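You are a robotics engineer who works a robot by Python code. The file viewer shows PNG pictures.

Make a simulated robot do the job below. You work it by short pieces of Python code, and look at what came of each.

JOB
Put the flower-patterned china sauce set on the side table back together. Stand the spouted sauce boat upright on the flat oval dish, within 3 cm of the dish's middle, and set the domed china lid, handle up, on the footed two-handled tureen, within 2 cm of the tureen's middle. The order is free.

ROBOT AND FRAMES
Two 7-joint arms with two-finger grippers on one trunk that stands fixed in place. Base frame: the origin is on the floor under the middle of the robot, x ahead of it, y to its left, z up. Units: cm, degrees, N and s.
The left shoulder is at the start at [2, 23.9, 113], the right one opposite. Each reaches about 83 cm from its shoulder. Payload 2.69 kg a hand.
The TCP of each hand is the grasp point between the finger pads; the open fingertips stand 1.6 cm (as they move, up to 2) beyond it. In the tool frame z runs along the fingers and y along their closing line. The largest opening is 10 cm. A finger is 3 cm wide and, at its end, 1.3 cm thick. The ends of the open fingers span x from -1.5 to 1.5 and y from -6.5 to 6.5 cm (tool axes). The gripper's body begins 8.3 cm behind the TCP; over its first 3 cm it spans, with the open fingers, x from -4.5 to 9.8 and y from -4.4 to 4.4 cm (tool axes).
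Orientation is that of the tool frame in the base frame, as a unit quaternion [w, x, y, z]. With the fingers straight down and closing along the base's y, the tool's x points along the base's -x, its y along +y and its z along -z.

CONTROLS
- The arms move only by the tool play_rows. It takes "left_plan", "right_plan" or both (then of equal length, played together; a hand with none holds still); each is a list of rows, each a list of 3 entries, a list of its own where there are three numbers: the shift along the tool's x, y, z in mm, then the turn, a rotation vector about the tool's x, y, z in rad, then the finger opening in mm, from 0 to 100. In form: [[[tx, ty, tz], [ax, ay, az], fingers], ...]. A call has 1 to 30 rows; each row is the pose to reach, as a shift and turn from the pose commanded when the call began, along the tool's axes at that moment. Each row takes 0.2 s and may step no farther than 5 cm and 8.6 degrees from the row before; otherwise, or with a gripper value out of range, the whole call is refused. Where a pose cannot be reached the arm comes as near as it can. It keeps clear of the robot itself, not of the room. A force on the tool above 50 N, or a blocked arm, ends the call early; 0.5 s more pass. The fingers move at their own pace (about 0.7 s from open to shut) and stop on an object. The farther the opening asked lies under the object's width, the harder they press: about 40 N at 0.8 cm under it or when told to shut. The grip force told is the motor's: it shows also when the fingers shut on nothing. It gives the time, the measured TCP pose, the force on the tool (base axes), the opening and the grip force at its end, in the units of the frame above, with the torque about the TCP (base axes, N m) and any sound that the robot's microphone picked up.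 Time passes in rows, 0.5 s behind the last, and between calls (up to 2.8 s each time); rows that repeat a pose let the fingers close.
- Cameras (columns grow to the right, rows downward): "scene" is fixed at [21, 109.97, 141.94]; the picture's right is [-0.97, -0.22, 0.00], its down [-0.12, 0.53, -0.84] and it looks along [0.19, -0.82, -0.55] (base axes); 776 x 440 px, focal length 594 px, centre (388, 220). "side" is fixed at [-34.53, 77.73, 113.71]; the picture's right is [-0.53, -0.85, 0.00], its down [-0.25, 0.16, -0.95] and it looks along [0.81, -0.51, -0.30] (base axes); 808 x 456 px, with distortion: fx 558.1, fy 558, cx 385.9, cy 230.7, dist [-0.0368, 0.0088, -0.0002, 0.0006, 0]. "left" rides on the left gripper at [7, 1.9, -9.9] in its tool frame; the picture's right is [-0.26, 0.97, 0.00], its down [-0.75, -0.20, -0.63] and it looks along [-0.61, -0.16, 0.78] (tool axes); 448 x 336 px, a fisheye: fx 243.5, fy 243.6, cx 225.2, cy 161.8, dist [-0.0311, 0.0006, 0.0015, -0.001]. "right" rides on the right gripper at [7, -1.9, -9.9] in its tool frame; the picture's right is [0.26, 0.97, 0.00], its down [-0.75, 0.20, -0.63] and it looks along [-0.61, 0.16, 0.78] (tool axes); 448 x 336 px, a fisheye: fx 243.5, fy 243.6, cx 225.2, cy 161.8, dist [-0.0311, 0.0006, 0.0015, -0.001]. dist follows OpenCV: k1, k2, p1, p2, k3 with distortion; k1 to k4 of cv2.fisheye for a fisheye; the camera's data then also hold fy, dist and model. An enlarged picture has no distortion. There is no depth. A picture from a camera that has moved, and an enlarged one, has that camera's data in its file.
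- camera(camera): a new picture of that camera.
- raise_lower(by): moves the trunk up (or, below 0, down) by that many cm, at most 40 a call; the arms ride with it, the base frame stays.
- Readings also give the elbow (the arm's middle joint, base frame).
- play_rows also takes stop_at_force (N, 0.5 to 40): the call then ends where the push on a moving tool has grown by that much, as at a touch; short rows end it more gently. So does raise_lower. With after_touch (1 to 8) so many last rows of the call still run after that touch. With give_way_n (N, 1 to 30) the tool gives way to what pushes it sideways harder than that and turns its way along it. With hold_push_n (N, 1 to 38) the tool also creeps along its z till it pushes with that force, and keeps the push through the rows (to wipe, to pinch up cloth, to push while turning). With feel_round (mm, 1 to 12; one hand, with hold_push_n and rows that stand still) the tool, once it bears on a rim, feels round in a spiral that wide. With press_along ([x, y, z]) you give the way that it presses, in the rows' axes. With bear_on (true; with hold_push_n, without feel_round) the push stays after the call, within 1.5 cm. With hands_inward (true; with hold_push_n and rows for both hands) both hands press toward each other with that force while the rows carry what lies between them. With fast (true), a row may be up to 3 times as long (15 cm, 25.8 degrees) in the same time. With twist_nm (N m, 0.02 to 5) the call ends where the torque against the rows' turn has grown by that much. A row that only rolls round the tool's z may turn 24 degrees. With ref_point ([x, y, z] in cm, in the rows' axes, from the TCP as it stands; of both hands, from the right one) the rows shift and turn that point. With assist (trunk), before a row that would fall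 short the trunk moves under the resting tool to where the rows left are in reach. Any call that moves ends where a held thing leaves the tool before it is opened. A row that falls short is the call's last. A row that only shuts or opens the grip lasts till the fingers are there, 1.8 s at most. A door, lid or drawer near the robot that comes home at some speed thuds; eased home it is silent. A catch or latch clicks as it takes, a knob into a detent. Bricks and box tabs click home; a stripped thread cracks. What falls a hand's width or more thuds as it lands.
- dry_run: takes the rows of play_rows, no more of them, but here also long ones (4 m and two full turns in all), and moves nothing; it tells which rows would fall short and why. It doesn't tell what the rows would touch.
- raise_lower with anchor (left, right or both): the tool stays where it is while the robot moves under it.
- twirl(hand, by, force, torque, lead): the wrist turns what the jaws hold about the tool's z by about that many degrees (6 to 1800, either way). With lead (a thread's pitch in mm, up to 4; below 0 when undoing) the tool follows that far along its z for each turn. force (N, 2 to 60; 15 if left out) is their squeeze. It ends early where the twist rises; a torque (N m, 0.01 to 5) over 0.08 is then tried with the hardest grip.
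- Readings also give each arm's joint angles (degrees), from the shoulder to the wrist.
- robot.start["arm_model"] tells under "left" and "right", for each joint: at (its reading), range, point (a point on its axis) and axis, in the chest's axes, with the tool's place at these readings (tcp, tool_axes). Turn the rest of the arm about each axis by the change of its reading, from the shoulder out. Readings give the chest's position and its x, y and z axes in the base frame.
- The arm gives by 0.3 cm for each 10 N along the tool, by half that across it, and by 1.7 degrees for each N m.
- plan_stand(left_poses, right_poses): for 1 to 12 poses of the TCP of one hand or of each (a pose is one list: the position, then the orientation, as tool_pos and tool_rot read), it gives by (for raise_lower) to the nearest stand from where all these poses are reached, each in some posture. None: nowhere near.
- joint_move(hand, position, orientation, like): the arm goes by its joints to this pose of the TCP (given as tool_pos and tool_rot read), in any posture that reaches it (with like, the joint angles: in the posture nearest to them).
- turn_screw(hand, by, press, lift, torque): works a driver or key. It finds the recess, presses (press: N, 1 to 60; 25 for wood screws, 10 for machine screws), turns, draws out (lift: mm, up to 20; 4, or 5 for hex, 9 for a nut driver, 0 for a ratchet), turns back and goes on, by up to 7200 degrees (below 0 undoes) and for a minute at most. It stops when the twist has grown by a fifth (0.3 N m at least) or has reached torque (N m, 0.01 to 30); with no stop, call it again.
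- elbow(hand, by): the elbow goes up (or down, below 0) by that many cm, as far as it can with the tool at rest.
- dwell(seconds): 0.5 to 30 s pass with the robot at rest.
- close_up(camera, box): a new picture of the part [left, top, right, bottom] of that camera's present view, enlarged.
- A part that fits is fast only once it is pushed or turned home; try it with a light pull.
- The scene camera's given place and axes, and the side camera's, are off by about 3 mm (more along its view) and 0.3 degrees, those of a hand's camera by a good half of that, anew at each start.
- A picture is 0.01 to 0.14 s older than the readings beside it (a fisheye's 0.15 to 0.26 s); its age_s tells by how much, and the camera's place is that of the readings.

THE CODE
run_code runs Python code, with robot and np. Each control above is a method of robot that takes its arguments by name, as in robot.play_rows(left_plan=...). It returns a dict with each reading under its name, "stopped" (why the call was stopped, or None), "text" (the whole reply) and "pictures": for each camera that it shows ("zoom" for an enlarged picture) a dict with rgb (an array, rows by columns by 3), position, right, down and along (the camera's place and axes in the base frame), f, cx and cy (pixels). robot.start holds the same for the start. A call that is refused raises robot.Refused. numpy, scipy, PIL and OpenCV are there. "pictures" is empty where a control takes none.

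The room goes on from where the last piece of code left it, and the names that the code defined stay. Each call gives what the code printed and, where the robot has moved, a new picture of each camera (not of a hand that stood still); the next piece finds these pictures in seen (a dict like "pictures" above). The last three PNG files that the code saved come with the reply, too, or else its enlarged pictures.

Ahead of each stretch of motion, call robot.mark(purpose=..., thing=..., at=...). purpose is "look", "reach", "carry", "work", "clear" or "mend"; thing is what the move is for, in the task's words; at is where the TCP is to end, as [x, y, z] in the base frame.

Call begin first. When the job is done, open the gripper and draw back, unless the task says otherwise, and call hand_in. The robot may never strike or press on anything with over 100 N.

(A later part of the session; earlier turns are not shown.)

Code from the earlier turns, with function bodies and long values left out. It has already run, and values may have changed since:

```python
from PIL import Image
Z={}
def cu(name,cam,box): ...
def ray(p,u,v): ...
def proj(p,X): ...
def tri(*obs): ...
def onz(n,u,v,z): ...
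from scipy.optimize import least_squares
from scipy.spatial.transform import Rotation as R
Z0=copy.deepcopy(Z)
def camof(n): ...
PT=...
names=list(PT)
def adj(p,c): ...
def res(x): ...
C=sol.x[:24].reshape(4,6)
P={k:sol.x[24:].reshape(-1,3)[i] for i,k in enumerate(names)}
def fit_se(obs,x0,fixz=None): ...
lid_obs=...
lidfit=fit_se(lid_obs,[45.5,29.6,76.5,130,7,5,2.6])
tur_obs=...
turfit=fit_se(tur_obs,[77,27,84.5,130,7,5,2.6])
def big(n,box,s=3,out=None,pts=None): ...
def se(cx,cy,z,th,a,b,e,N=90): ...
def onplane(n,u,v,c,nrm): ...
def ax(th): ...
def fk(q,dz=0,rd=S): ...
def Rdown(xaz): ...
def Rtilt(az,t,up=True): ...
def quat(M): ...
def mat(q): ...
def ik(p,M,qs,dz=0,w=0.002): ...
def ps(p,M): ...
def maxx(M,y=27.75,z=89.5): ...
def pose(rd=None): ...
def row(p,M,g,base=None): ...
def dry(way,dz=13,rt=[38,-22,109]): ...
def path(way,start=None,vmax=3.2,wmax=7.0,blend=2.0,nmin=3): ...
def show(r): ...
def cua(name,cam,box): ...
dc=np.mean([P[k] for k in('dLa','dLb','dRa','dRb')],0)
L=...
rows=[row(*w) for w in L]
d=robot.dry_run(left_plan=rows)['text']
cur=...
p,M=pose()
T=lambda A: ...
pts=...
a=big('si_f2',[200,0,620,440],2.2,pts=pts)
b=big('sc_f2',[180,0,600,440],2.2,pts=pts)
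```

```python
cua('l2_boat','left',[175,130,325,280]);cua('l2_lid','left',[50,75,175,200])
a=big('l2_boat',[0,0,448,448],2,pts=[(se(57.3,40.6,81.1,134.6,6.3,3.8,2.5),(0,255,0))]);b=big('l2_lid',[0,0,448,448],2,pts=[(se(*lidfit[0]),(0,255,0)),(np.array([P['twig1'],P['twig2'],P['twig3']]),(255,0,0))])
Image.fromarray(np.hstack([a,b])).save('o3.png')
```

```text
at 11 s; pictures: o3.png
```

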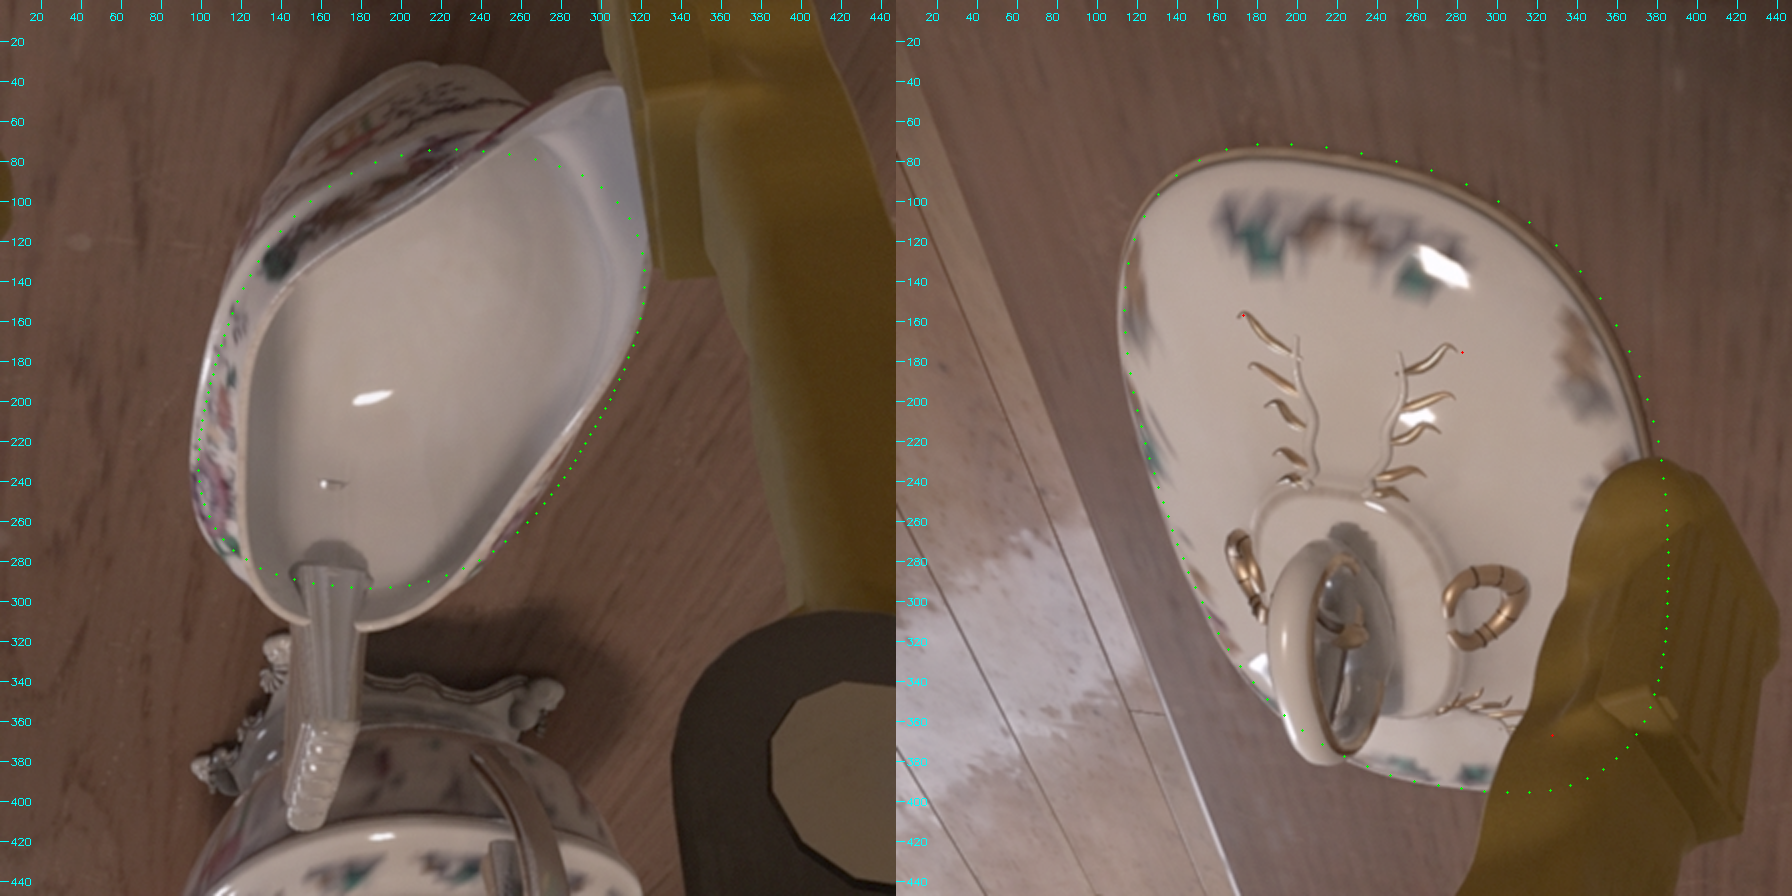

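View /workdir/runs/start0/o3.png

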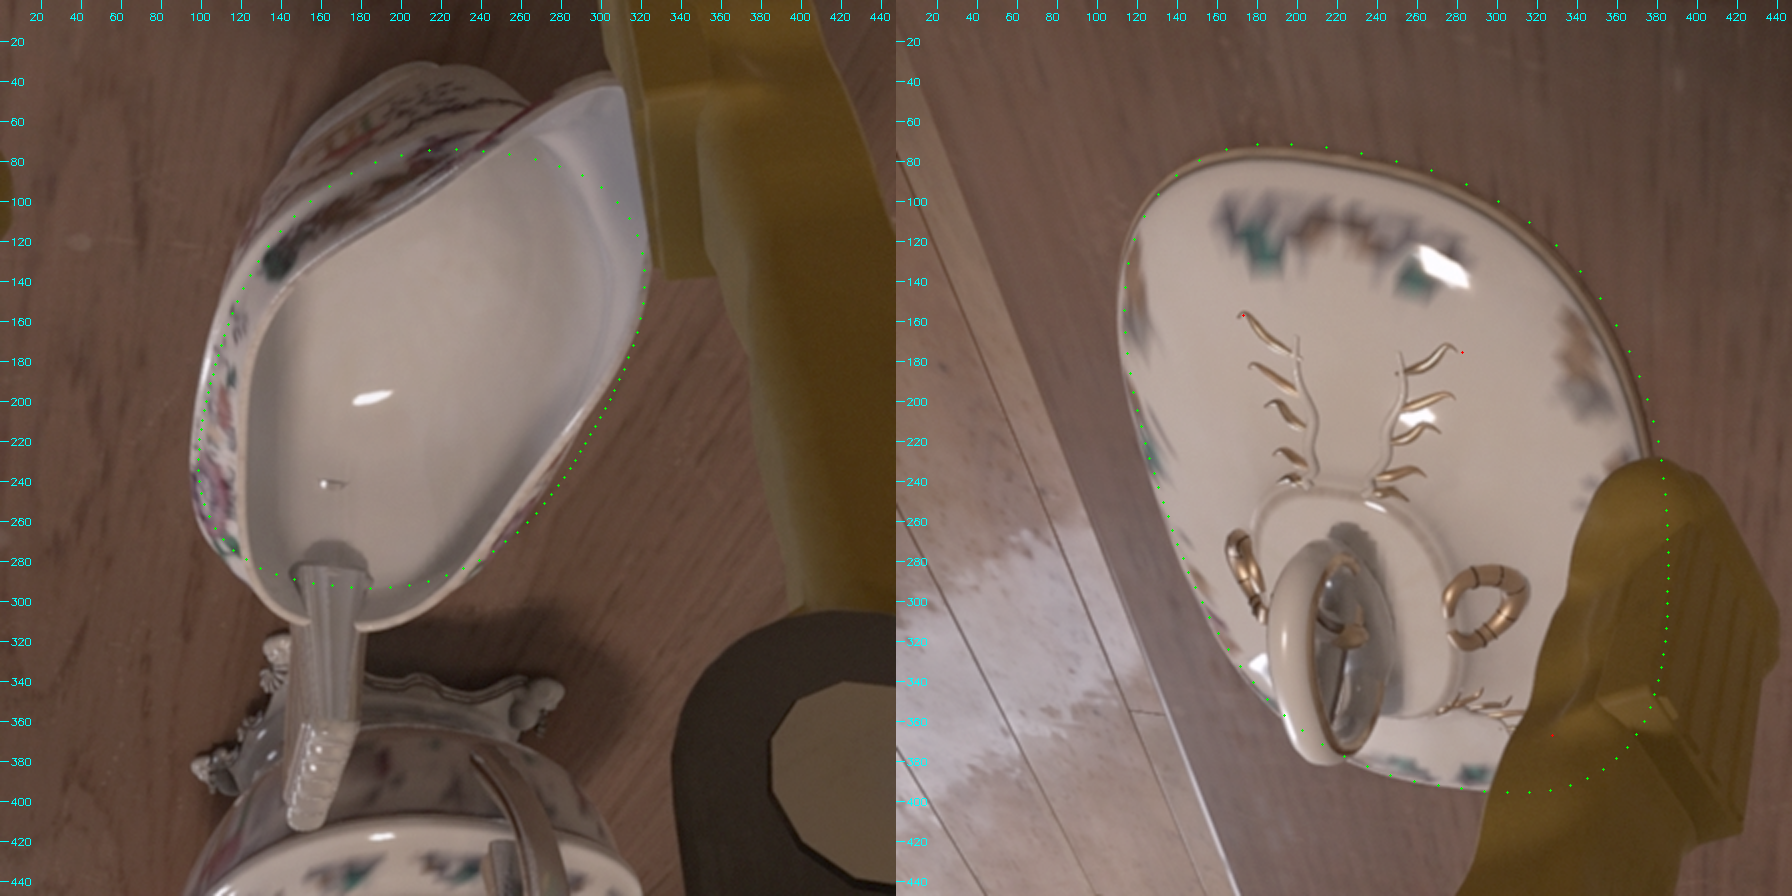

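```python
def adj(p,c):
    q=dict(p);B=np.stack([p['right'],p['down'],p['along']],1)
    q['position']=p['position']+B@c[:3];B2=B@R.from_rotvec(np.radians(c[3:])).as_matrix()
    q['right'],q['down'],q['along']=B2.T
    return q
PT['twig1']+=[('l1_lid',217,172),('l2_lid',280,174)]
PT['twig2']+=[('l1_lid',148,194),('l2_lid',171,157)]
PT['twig3']+=[('l1_lid',358,353)]
PT['spot']+=[('l1_boat',176,384)]
PT['bh_end']+=[('l1_boat',264,412)]
def runba():
    global C,P,names
    names=list(PT)
    x0=np.r_[np.zeros(24),np.concatenate([tri(*PT[k])[0] for k in names])]
    sol=least_squares(res,x0,loss='soft_l1',f_scale=2)
    C=sol.x[:24].reshape(4,6);print(C, np.sqrt(np.mean(sol.fun[24:]**2)))
    P={k:sol.x[24:].reshape(-1,3)[i] for i,k in enumerate(names)}
    for n in Z0: Z[n]=adj(Z0[n],C[camof(n)])
runba()
for k in P:print(k,P[k])
def cua(name,cam,box):
    r=robot.close_up(camera=cam,box=box);p=r['pictures']['zoom'];Z0[name]=p;Z[name]=adj(p,C[camof(name)])
lid_obs['l2_lid']=[(180,73),(230,77),(280,92),(320,120),(350,155),(368,195),(135,92),(112,140),(115,200),(135,270),(165,330),(260,389),(295,393)]
lid_obs['l1_lid']=[(185,101),(230,112),(280,150),(330,208),(370,268),(398,335),(130,119),(108,160)]
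lidfit=fit_se(lid_obs,lidfit[0]);print(lidfit)
tur_obs['l1_tur']=[(85,235),(100,190),(135,158),(185,140),(225,134),(88,300),(105,340),(140,362),(190,369)]
turfit=fit_se(tur_obs,turfit[0]);print(turfit)
ridge=fit_se({'si_boat2':[(243,257),(262,271),(320,276),(380,275),(440,265),(490,243),(525,210),(538,185)],'sc_boat2':[(258,205),(271,250),(298,290),(333,322),(382,339),(432,342)],'l2_boat':[(94,240),(100,180),(116,140),(145,105),(180,80),(215,63),(100,275),(300,190),(270,243)]},[57.3,40.6,81,135,6.5,3.7,2.5]);print('ridge',ridge)
```

```text
[[-0.08  0.01  0.03 -0.26 -0.03 -0.2 ]
 [ 0.06  0.43  0.39  0.06  0.07 -0.13]
 [ 0.18  0.01 -0.37  0.14  0.02  0.  ]
 [-0.18 -0.14 -0.03  0.15 -0.03  0.05]] 0.6843255718645547
spot [61.43 24.67 75.85]
twig1 [42.91 34.76 77.23]
twig2 [40.29 32.12 77.22]
twig3 [50.54 28.61 77.27]
twig4 [46.5  24.56 77.27]
spout [50.15 47.72 84.98]
bh_end [63.96 33.76 85.23]
th_far [83.4  19.   85.91]
th_near [71.73 34.53 85.58]
roof [24.44 53.28 76.79]
dLa [33.68 56.8  77.57]
dLb [31.15 60.97 77.6 ]
dRa [17.06 47.06 77.76]
dRb [14.45 51.18 77.78]
fl1 [26.44 51.52 76.45]
fl2 [25.53 58.35 76.42]
fl3 [20.71 55.66 76.46]
fl4 [21.38 49.26 76.55]
(array([ 45.4 ,  29.74,  76.11, 135.23,   8.15,   5.18,   2.54]), np.float64(0.10543798994524078))
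(array([ 76.94,  27.69,  84.64, 127.35,   8.61,   5.54,   2.54]), np.float64(0.14902893862082364))
ridge (array([ 57.09,  40.46,  81.56, 136.27,   6.58,   3.9 ,   2.32]), np.float64(0.19508943202619453))
at 11 s; pictures: none, as the robot has not moved
```

```python
gb=np.array([57.3,40.55,78.6]);Mb=Rdown(135)
robot.mark(purpose='mend',thing='spouted sauce boat',at=list(gb))
L=path([([49,44,89.3],Rdown(154),88),([57.3,40.55,89],Mb,100),([57.3,40.55,83],Mb,100)],start=(*pose(),69),vmax=2.6,wmax=6,blend=1.5)
cur=robot.play_rows(left_plan=[row(*w) for w in L]);show(cur)
cmd=(L[-1][0],L[-1][1])
cua('l3_boat','left',[80,20,370,310])
p,M=pose()
big('l3_boat',[0,0,448,448],2,out='o4.png',pts=[(se(p[0],p[1],81.3,135,6.3,3.8,2.5),(0,255,0))]);
```

```text
stopped None
left_tool_pos [57.14, 40.31, 82.92]
left_tool_rot [0.001, 0.384, 0.923, -0.002]
left_contact_force [-1.1, -0.1, 0.4]
left_torque [-0.01, -0.01, 0.0]
left_opening 9.93
left_gripper_force 0.0
left_joint angles [126.3, 19.3, -1.1, 62.5, -11.3, -61.7, -56.2]
left_elbow [28.59, 34.55, 115.89]
right_tool_pos [38.75, -13.27, 95.83]
chest position [1.78, 0.03, 99.9]
left joints allow a turn about the tool's z of [130.0, -260.0]
at 13 s; pictures: scene, left, side, o4.png
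```

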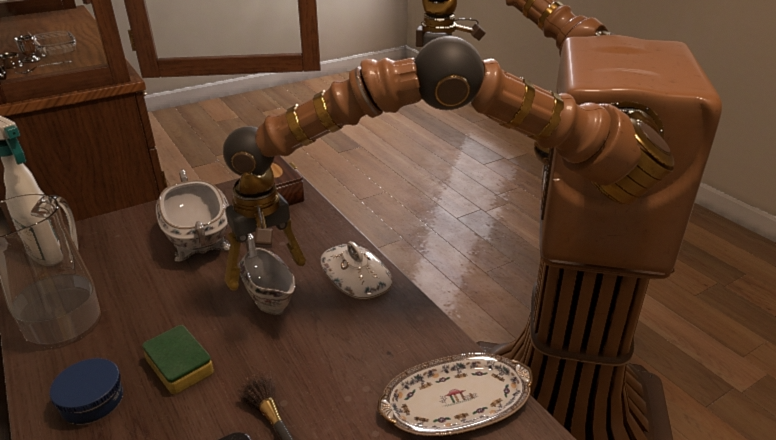

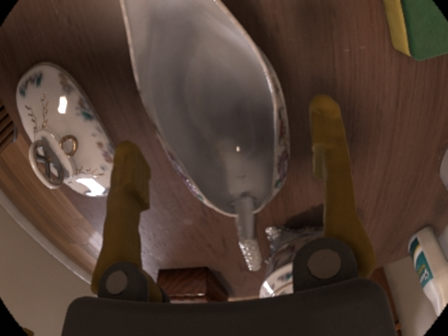

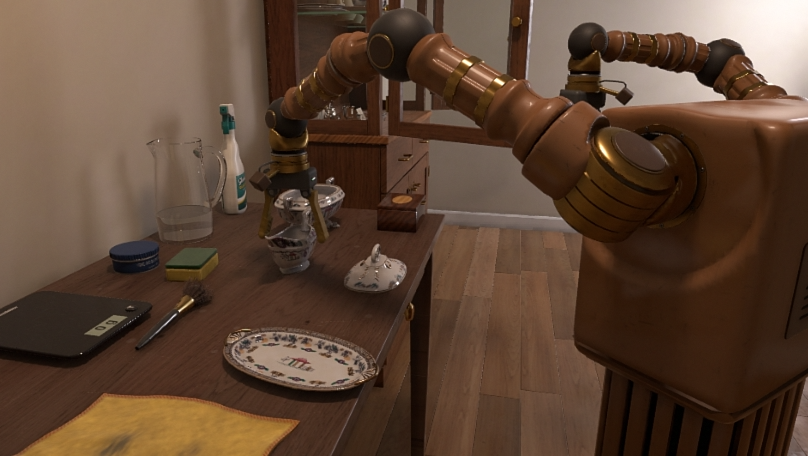

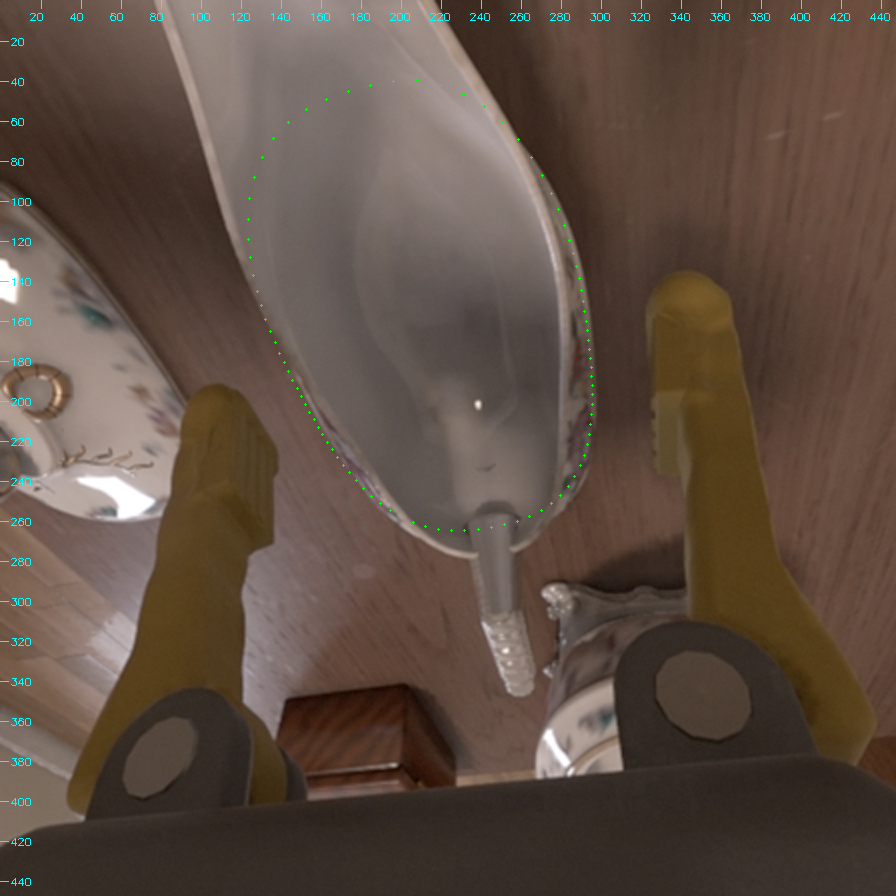

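```python
gb=np.array([57.22,40.36,78.6])
robot.mark(purpose='mend',thing='spouted sauce boat',at=list(gb))
L=path([(gb,Mb,100)],start=(*pose(),100),vmax=2)
cur=robot.play_rows(left_plan=[row(*w) for w in L],stop_at_force=8);show(cur)
if cur['stopped'] is None:
    cur=robot.play_rows(left_plan=[[[0,0,0],[0,0,0],g] for g in (86,64)]);show(cur)
cua('si_g','side',[250,190,340,280]);cua('sc_g','scene',[215,225,315,320]);cua('l_g','left',[100,60,350,310])
```

```text
stopped None
left_tool_pos [57.39, 40.48, 78.76]
left_tool_rot [0.001, 0.383, 0.924, -0.001]
left_contact_force [0.1, 0.5, -0.1]
left_torque [0.01, 0.04, 0.01]
left_opening 9.93
left_gripper_force 0.1
left_joint angles [121.5, 19.8, -0.4, 61.9, -11.0, -57.7, -56.5]
left_elbow [29.47, 34.97, 113.34]
right_tool_pos [38.75, -13.27, 95.83]
chest position [1.78, 0.03, 99.9]
left joints allow a turn about the tool's z of [130.0, -260.0]
stopped None
left_tool_pos [57.36, 40.49, 78.78]
left_tool_rot [-0.003, 0.384, 0.923, 0.001]
left_contact_force [0.0, 1.6, 0.2]
left_torque [0.04, 0.01, 0.0]
left_opening 8.21
left_gripper_force 39.9
left_joint angles [121.5, 19.5, -0.6, 61.9, -11.2, -57.8, -56.3]
left_elbow [29.2, 34.87, 113.25]
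right_tool_pos [38.74, -13.26, 95.83]
chest position [1.77, 0.04, 99.9]
left_mean force [-0.16, 0.52, 0.57]
right_mean force [0.05, 0.09, 0.08]
left joints allow a turn about the tool's z of [130.0, -260.0]
at 17 s; pictures: scene, left, side, 154_zoom.png, 155_zoom.png, 156_zoom.png
```

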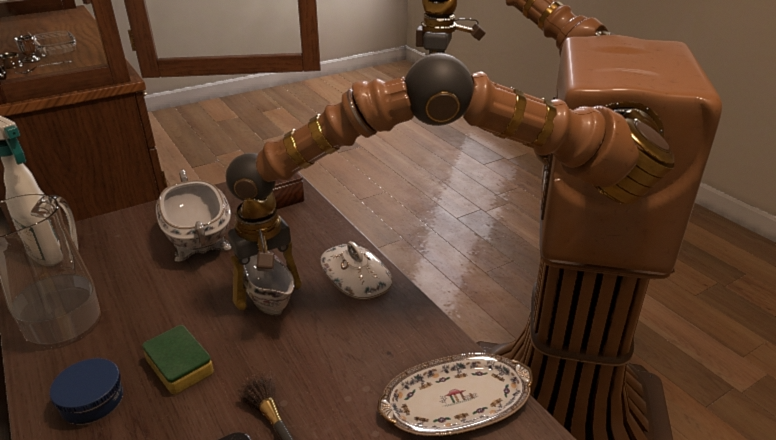

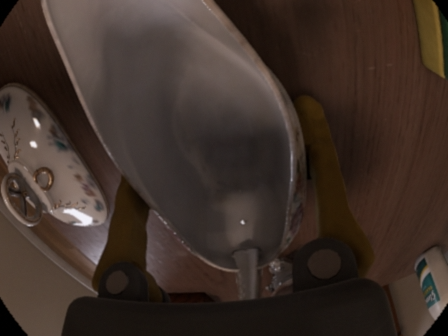

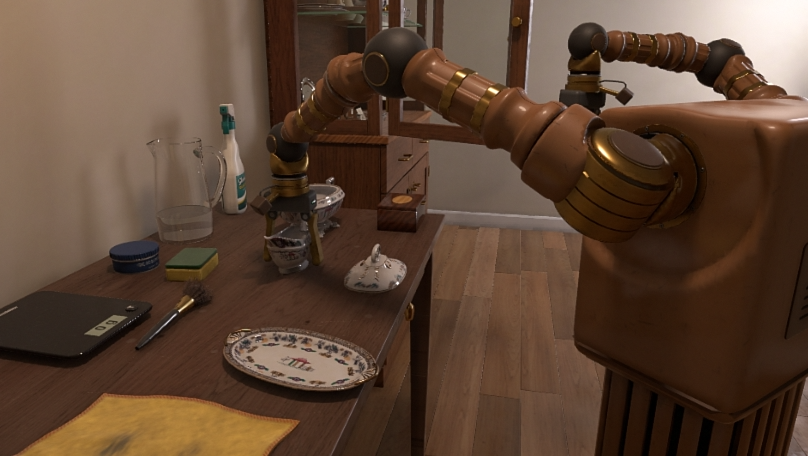

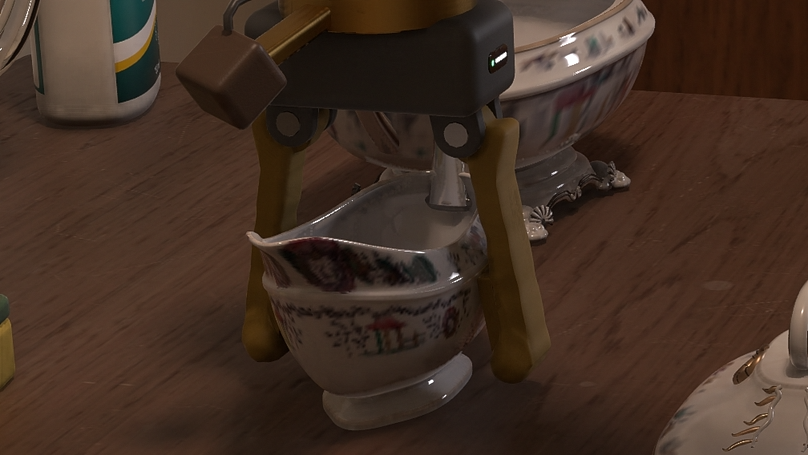

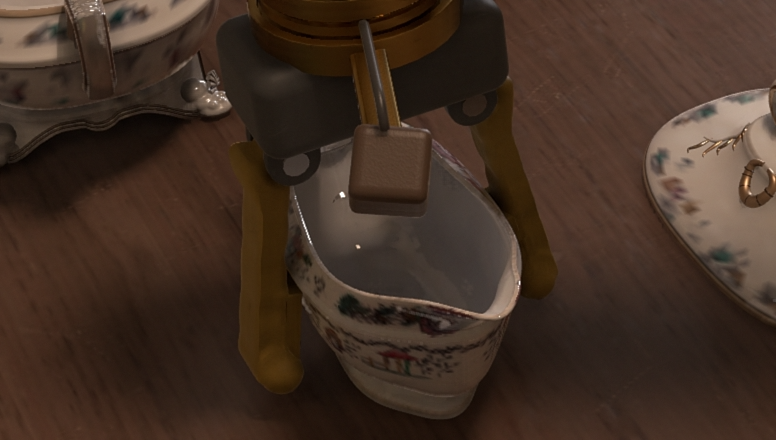

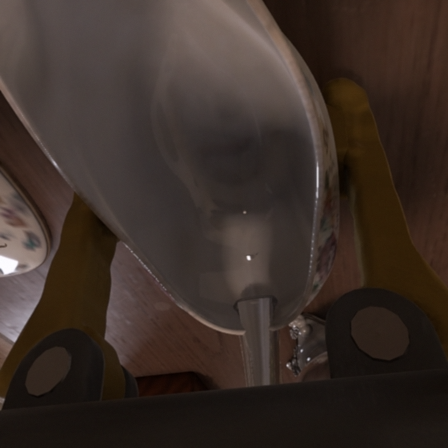

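```python
img_grasp=seen['left']['rgb'].copy()
robot.mark(purpose='carry',thing='spouted sauce boat',at=[24.1,54.0,79.3])
cur=robot.play_rows(left_plan=[[[0,0,-z],[0,0,0],64] for z in (1.5,4,7,10,12,12,12)]);show(cur)
cua('si_g2','side',[250,190,340,280]);cua('l_g2','left',[100,60,350,310])
```

```text
stopped None
left_tool_pos [57.26, 40.33, 79.9]
left_tool_rot [-0.003, 0.384, 0.923, 0.0]
left_contact_force [-0.5, -0.2, -2.3]
left_torque [0.03, -0.03, 0.0]
left_opening 8.21
left_gripper_force 39.9
left_joint angles [122.7, 19.3, -0.7, 61.9, -11.2, -59.0, -56.2]
left_elbow [29.34, 34.48, 113.78]
right_tool_pos [38.76, -13.26, 95.83]
chest position [1.79, 0.04, 99.9]
left_mean force [0.04, -0.63, -2.54]
right_mean force [0.06, 0.33, 0.17]
left joints allow a turn about the tool's z of [130.0, -260.0]
at 18 s; pictures: scene, left, side, 159_zoom.png, 160_zoom.png
```

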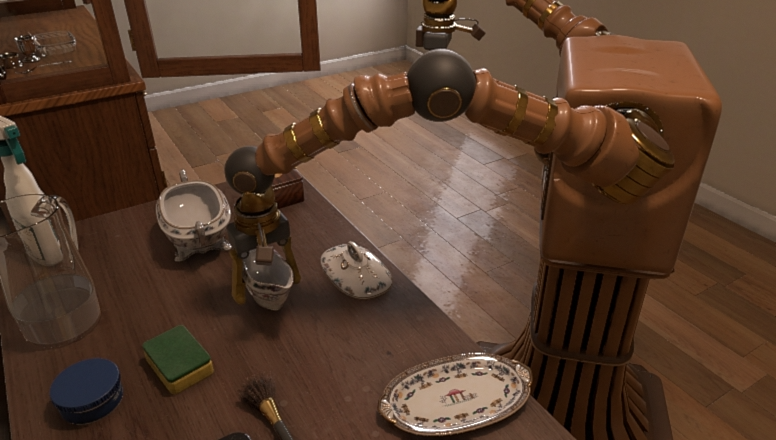

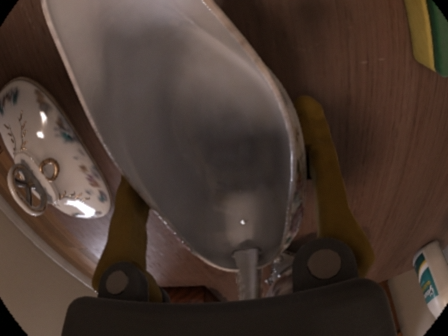

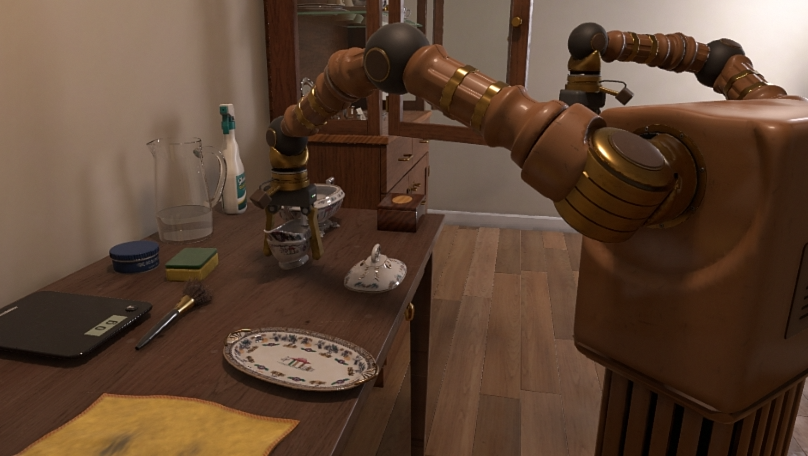

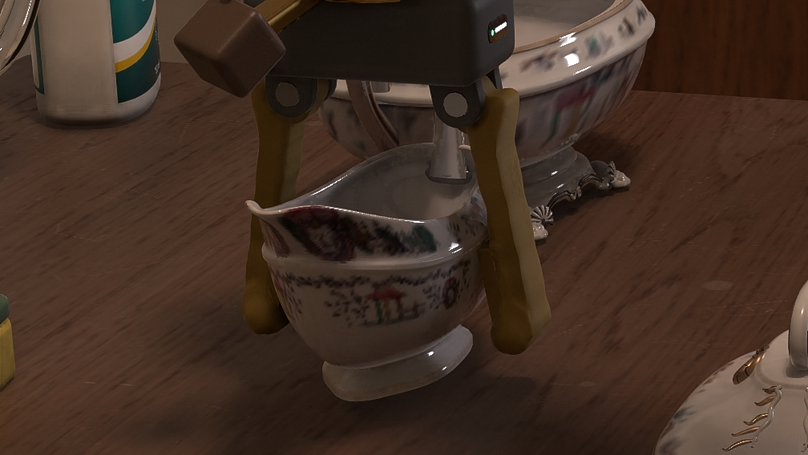

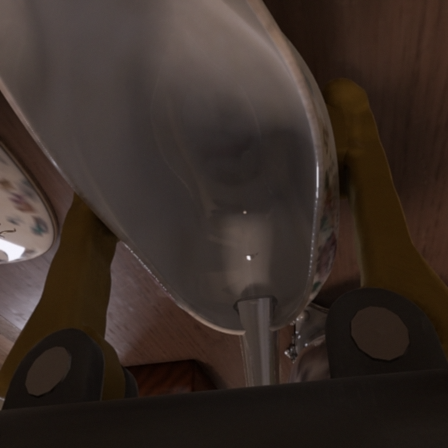

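```python
dc=np.mean([P[k] for k in('dLa','dLb','dRa','dRb')],0);print(dc)
robot.mark(purpose='carry',thing='spouted sauce boat',at=[24.1,54.0,79.3])
Md=Rdown(210.4)
L=path([([56,41,82.8],Rdown(136),64),([26.3,53.1,82.8],Rdown(208),64),([24.1,54.0,81.6],Md,64),([24.1,54.0,80.4],Md,64)],start=(*pose(),64),vmax=1.8,wmax=4.5,blend=1.0)
rows=[row(*w) for w in L];print(len(rows));d=robot.dry_run(left_plan=rows)['text'];print(d)
if d.startswith('every'):
    cur=robot.play_rows(left_plan=rows);show(cur)
    cua('si_d','side',[215,280,390,400]);cua('sc_d','scene',[370,320,540,440])
```

```text
[24.08 54.   77.68]
24
every row is in reach
stopped None
left_tool_pos [24.16, 53.85, 79.97]
left_tool_rot [0.003, -0.263, 0.965, -0.003]
left_contact_force [0.4, 0.8, -2.3]
left_torque [-0.04, 0.02, 0.03]
left_opening 8.21
left_gripper_force 39.5
left_joint angles [162.2, 27.1, -50.8, 119.8, -1.7, -27.5, -23.7]
left_elbow [12.26, 40.59, 125.85]
right_tool_pos [38.75, -13.25, 95.83]
chest position [1.77, 0.05, 99.9]
left joints allow a turn about the tool's z of [170.0, -250.0]
at 24 s; pictures: scene, left, side, 164_zoom.png, 165_zoom.png
```

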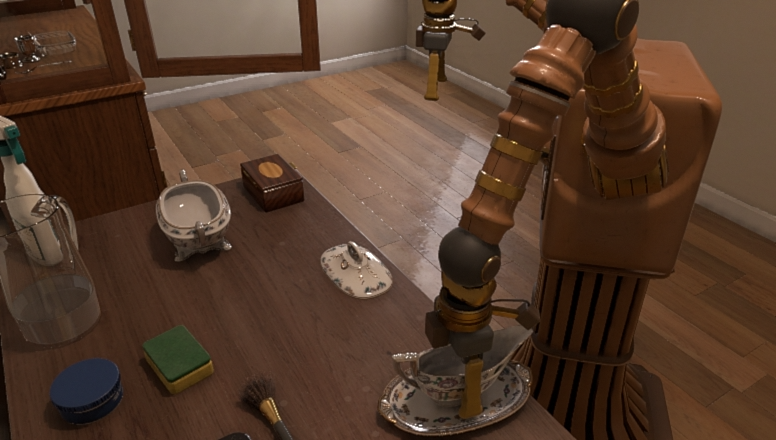

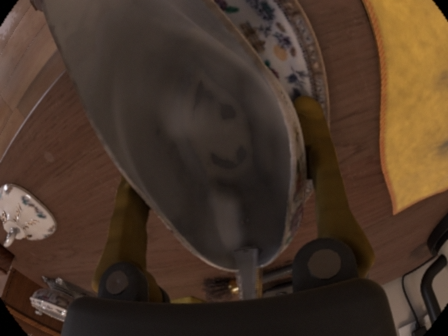

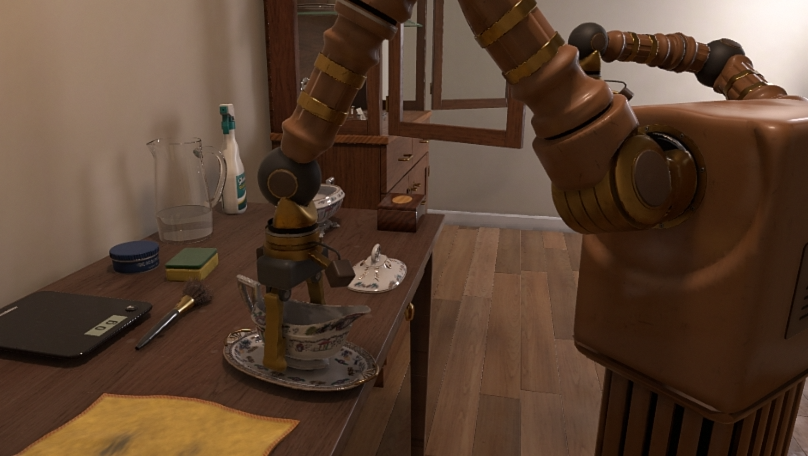

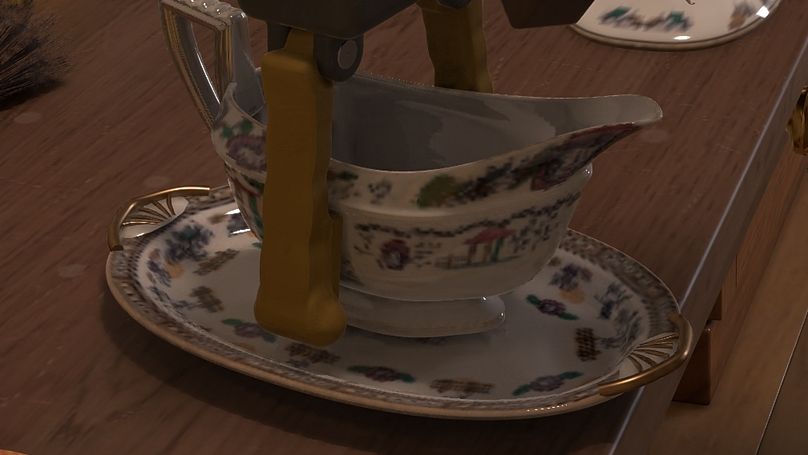

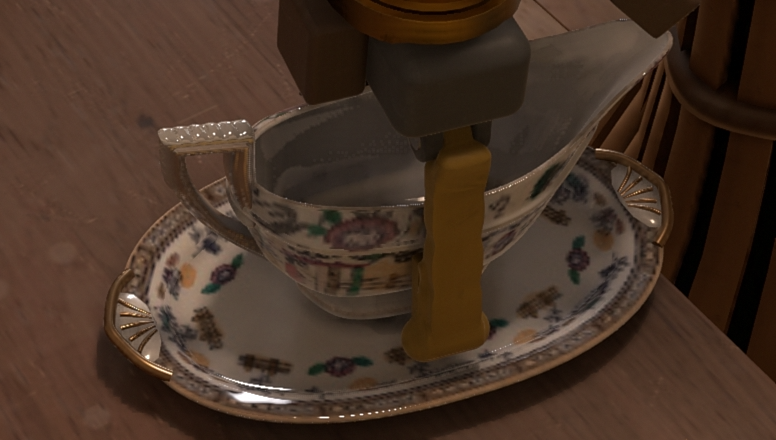

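```python
robot.mark(purpose='carry',thing='spouted sauce boat',at=[24.1,53.9,79.2])
cur=robot.play_rows(left_plan=[[[0,0,float(z)],[0,0,0],64] for z in np.arange(1.2,13,1.2)],stop_at_force=2.5);show(cur)
cua('si_d','side',[215,280,390,400]);cua('sc_d','scene',[370,320,540,440])
```

```text
stopped stopped in row 7 (left hand): the force on the tool changed by as much as was asked; the commanded pose now lies on the row's line, as far along as the tool got
left_tool_pos [24.27, 53.75, 79.38]
left_tool_rot [0.002, -0.264, 0.965, -0.002]
left_contact_force [-0.2, 1.2, -0.5]
left_torque [0.01, 0.04, -0.01]
left_opening 8.21
left_gripper_force 40.0
left_joint angles [161.6, 27.8, -50.7, 119.8, -1.8, -26.7, -23.8]
left_elbow [12.56, 40.89, 125.32]
right_tool_pos [38.63, -13.28, 95.76]
chest position [1.76, 0.05, 99.9]
left joints allow a turn about the tool's z of [170.0, -250.0]
stopped in row 7 (left hand) the force on the tool changed by as much as was asked; the commanded pose now lies on the row's line, as far along as the tool got
at 26 s; pictures: scene, left, side, 168_zoom.png, 169_zoom.png
```

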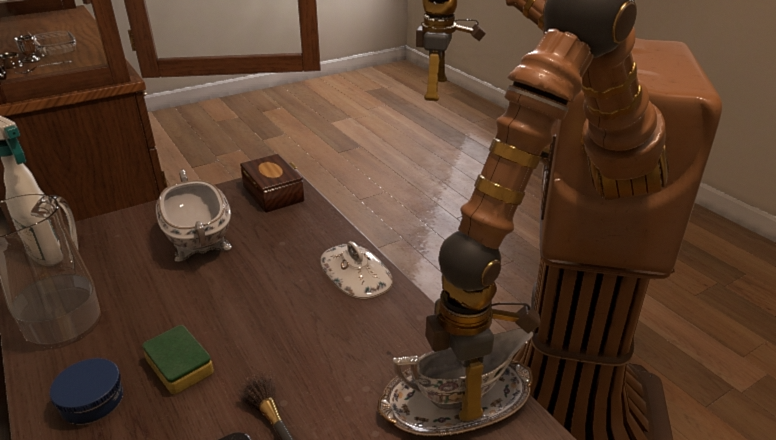

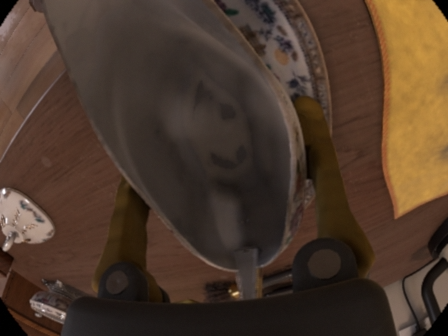

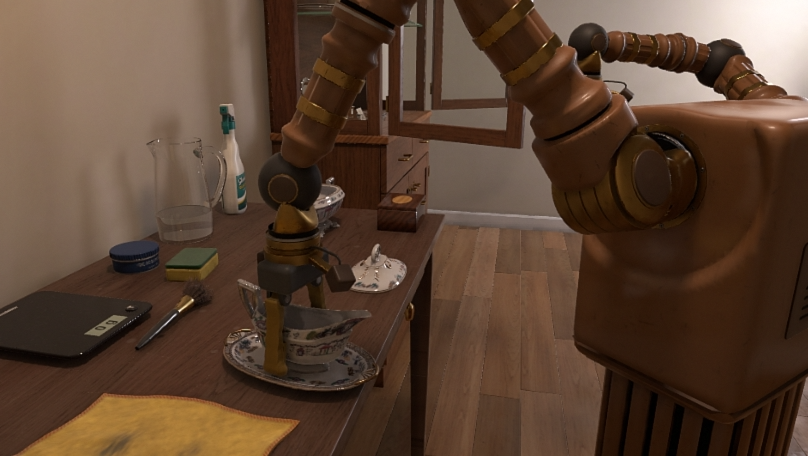

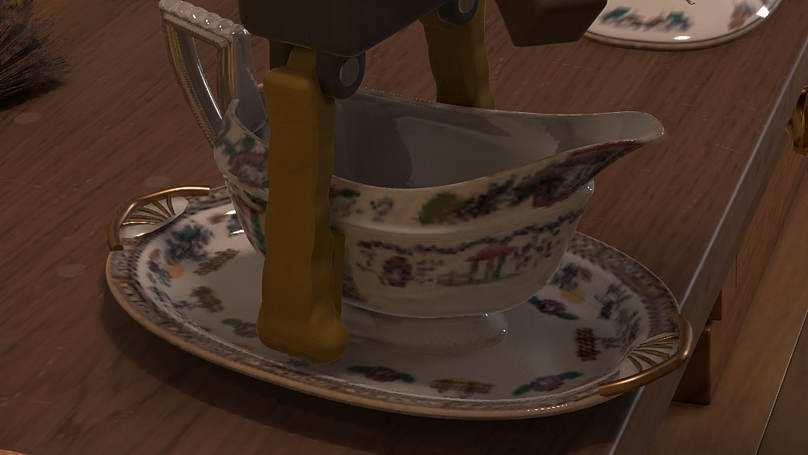

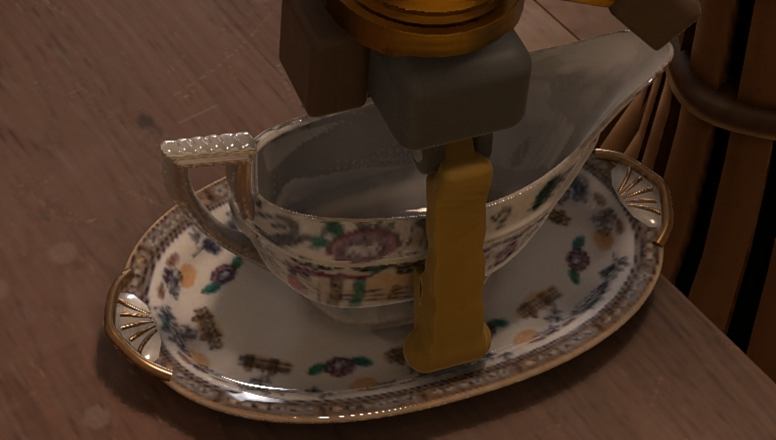

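```python
p,M=pose()
robot.mark(purpose='clear',thing='spouted sauce boat',at=[p[0],p[1],89.5])
rows=[[[0,0,0],[0,0,0],100]]+[[[0,0,-float(z)],[0,0,0],100] for z in (4,12,24,40,60,80,94,101)]
cur=robot.play_rows(left_plan=rows);show(cur)
cua('si_d','side',[215,280,390,400]);cua('sc_d','scene',[370,320,540,440])
```

```text
stopped None
left_tool_pos [24.02, 53.89, 89.57]
left_tool_rot [0.002, -0.263, 0.965, -0.003]
left_contact_force [-0.6, 0.3, 0.1]
left_torque [-0.02, -0.01, 0.0]
left_opening 10.01
left_gripper_force 0.1
left_joint angles [164.5, 12.3, -57.7, 116.6, 11.2, -44.9, -35.7]
left_elbow [11.56, 32.95, 129.34]
right_tool_pos [38.63, -13.28, 95.77]
chest position [1.76, 0.04, 99.88]
left joints allow a turn about the tool's z of [150.0, -250.0]
at 29 s; pictures: scene, left, side, 172_zoom.png, 173_zoom.png
```

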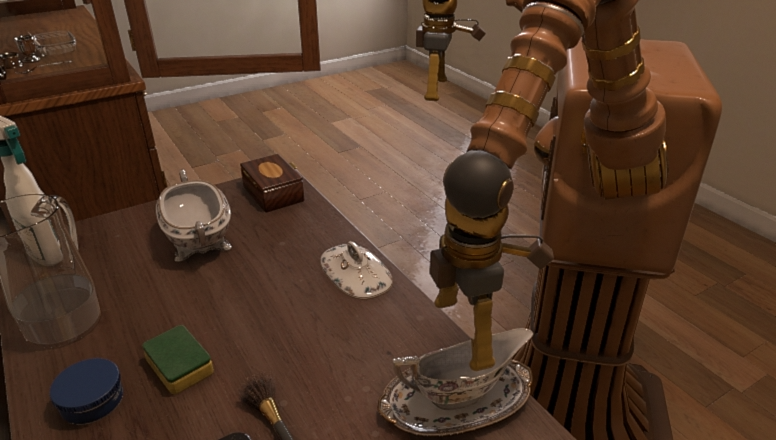

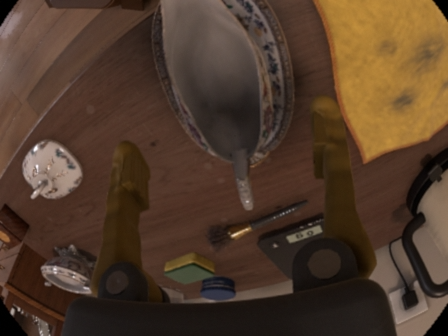

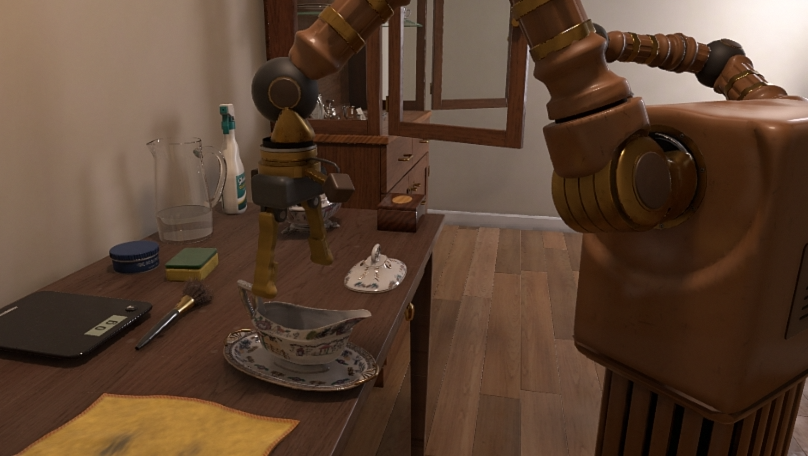

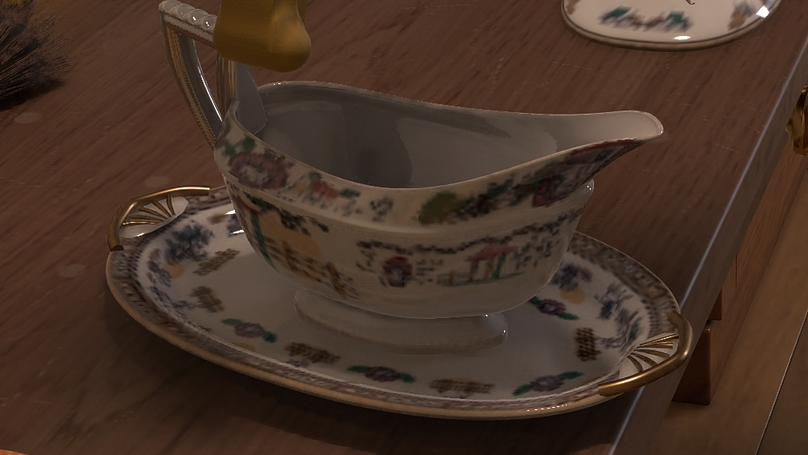

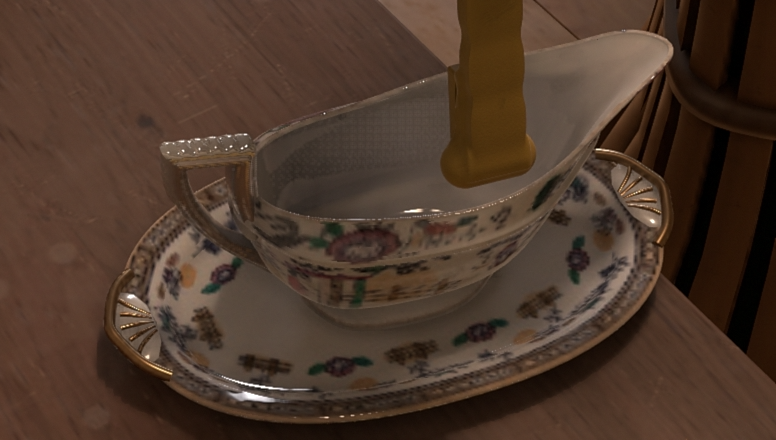

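```python
qc=np.array(cur['left_joint angles']);p,M=pose()
a,b,e=fk(qc,-13.05);print(a,p,e,np.degrees(R.from_matrix(M@b.T).as_rotvec()))
off=p-a
TL=75
Ml=Rtilt(45.2,TL);Mt=Rtilt(37.4,TL)
pre=np.array([44.4,28.7,85.0])
qg,e=ik(pre-off,Ml,np.array([140,-18,10,130,-112,-55,0.]),-13.05);print(qg,e)
for s in np.linspace(0,1,9):
    a,b,e=fk(qc+(qg-qc)*s,-13.05);print(round(s,2),a+off,'z',b[:,2],'x',b[:,0],'el',e)
def jway(n=8):
    return [(p+(pre-p)*s+[0,0,3*np.sin(np.pi*s)],fk(qc+(qg-qc)*s,-13.05)[1],100-30*s) for s in np.linspace(0,1,n+1)[1:]]
rest=[([46,30.3,80.3],Ml,70),([47,30.3,83],Ml,70),([62,29,91],Rtilt(41,TL),70),([77.6,28.2,91.5],Mt,70),([77.6,28.2,88.5],Mt,70)]
print(robot.dry_run(left_plan=[row(*w) for w in jway()+rest])['text'])
```

```text
[22.47 53.9  89.96] [24.02 53.89 89.57] [ 11.77  33.18 129.34] [-0.03  0.96 -0.05]
[ 138.1   -23.      9.    133.67 -113.74  -65.11    3.9 ] 0.00026812424163451205
0.0 [24.02 53.89 89.57] z [ 0.02 -0.   -1.  ] x [-0.86 -0.51 -0.02] el [ 11.77  33.18 129.34]
0.12 [23.49 51.32 89.42] z [-0.21  0.08 -0.97] x [-0.94 -0.28  0.18] el [ 13.98  30.51 129.24]
0.25 [23.29 50.05 89.89] z [-0.39  0.26 -0.88] x [-0.92 -0.06  0.39] el [ 16.1   27.76 128.79]
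0.38 [24.28 49.54 90.84] z [-0.48  0.49 -0.73] x [-0.8   0.11  0.59] el [ 18.06  24.94 128.  ]
0.5 [26.98 48.92 91.85] z [-0.42  0.72 -0.55] x [-0.62  0.22  0.76] el [ 19.8   22.08 126.88]
0.62 [31.31 47.17 92.29] z [-0.23  0.9  -0.38] x [-0.4   0.26  0.88] el [ 21.29  19.21 125.48]
0.75 [36.55 43.43 91.49] z [ 0.06  0.97 -0.25] x [-0.19  0.26  0.95] el [ 22.49  16.36 123.82]
0.88 [41.43 37.24 89.04] z [ 0.39  0.9  -0.21] x [0.   0.23 0.97] el [ 23.35  13.57 121.95]
1.0 [44.4 28.7 85. ] z [ 0.68  0.69 -0.26] x [0.18 0.18 0.97] el [ 23.85  10.85 119.93]
every row is in reach
at 29 s; pictures: scene, side
```

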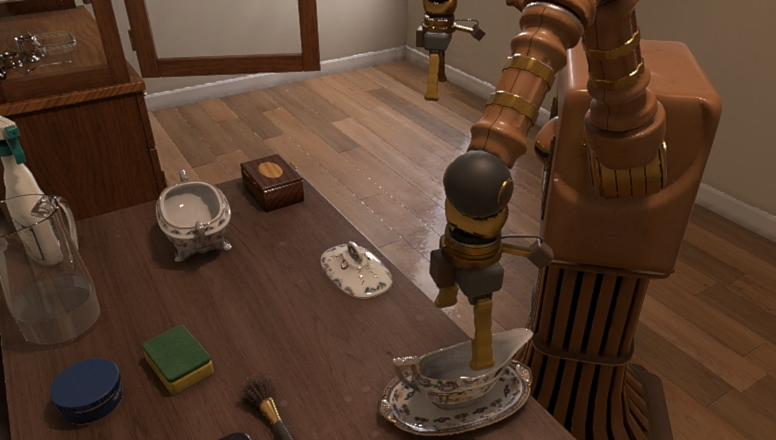

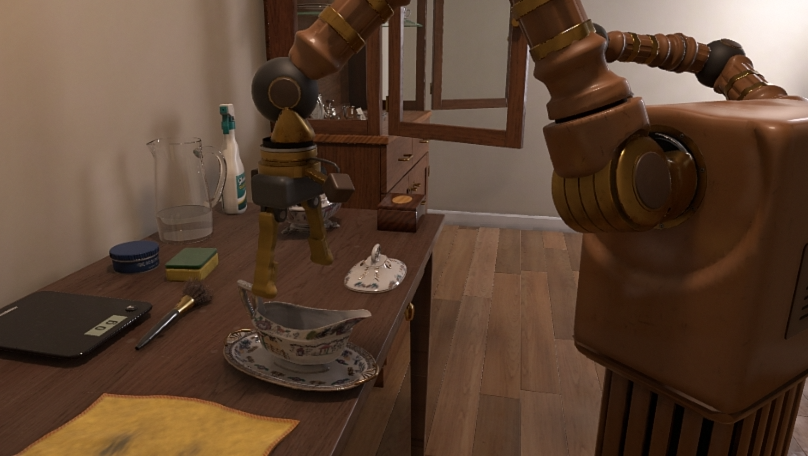

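```python
rv=R.from_matrix(M.T@Ml).as_rotvec();print(np.degrees(np.linalg.norm(rv)),(M@R.from_rotvec(rv/2).as_matrix()))
sway=[(p+(pre-p)*s+[0,0,2.5*np.sin(np.pi*s)],M@R.from_rotvec(rv*s).as_matrix(),100-30*s) for s in np.linspace(0,1,9)[1:]]
for way in (sway,jway()):
    L=path(way,start=(p,M,100),vmax=2.6,wmax=7.8,blend=1.5)
    rows=[row(*w) for w in L]
    d=robot.dry_run(left_plan=rows)['text'];d2=robot.dry_run(left_plan=[row(*w) for w in way+rest])['text']
    low=[min((w[0]+w[1]@np.array([x,y*(w[2]/20+1.5),1.9]))[2] for x in(-1.5,1.5) for y in(-1,1)) for w in L]
    print(len(rows),d,'|',d2,np.array(low))
    if d.startswith('every') and d2.startswith('every') and min(low)>82.5:
        robot.mark(purpose='reach',thing='domed china lid',at=[45.9,30.3,80.3])
        cur=robot.play_rows(left_plan=rows);show(cur);break
```

```text
168.58991108124673 [[-0.75  0.66 -0.03]
 [ 0.42  0.52  0.74]
 [ 0.51  0.55 -0.67]]
24 every row is in reach | every row is in reach [87.58 87.32 86.95 86.6  86.27 85.97 85.68 85.41 85.19 84.96 84.75 84.58 84.4  84.25 84.11 83.96 83.84 83.71 83.57 83.45 83.33 83.19 83.1  83.06]
stopped None
left_tool_pos [44.63, 28.99, 84.96]
left_tool_rot [-0.236, 0.73, 0.306, 0.563]
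left_contact_force [0.2, 0.3, 0.5]
left_torque [0.02, -0.02, 0.01]
left_opening 6.94
left_gripper_force 0.0
left_joint angles [135.6, -11.4, 14.1, 133.4, -116.4, -77.1, -1.1]
left_elbow [25.82, 17.04, 120.32]
right_tool_pos [38.64, -13.29, 95.77]
chest position [1.77, 0.03, 99.91]
left joints allow a turn about the tool's z of [20.0, -200.0]
at 35 s; pictures: scene, left, side
```

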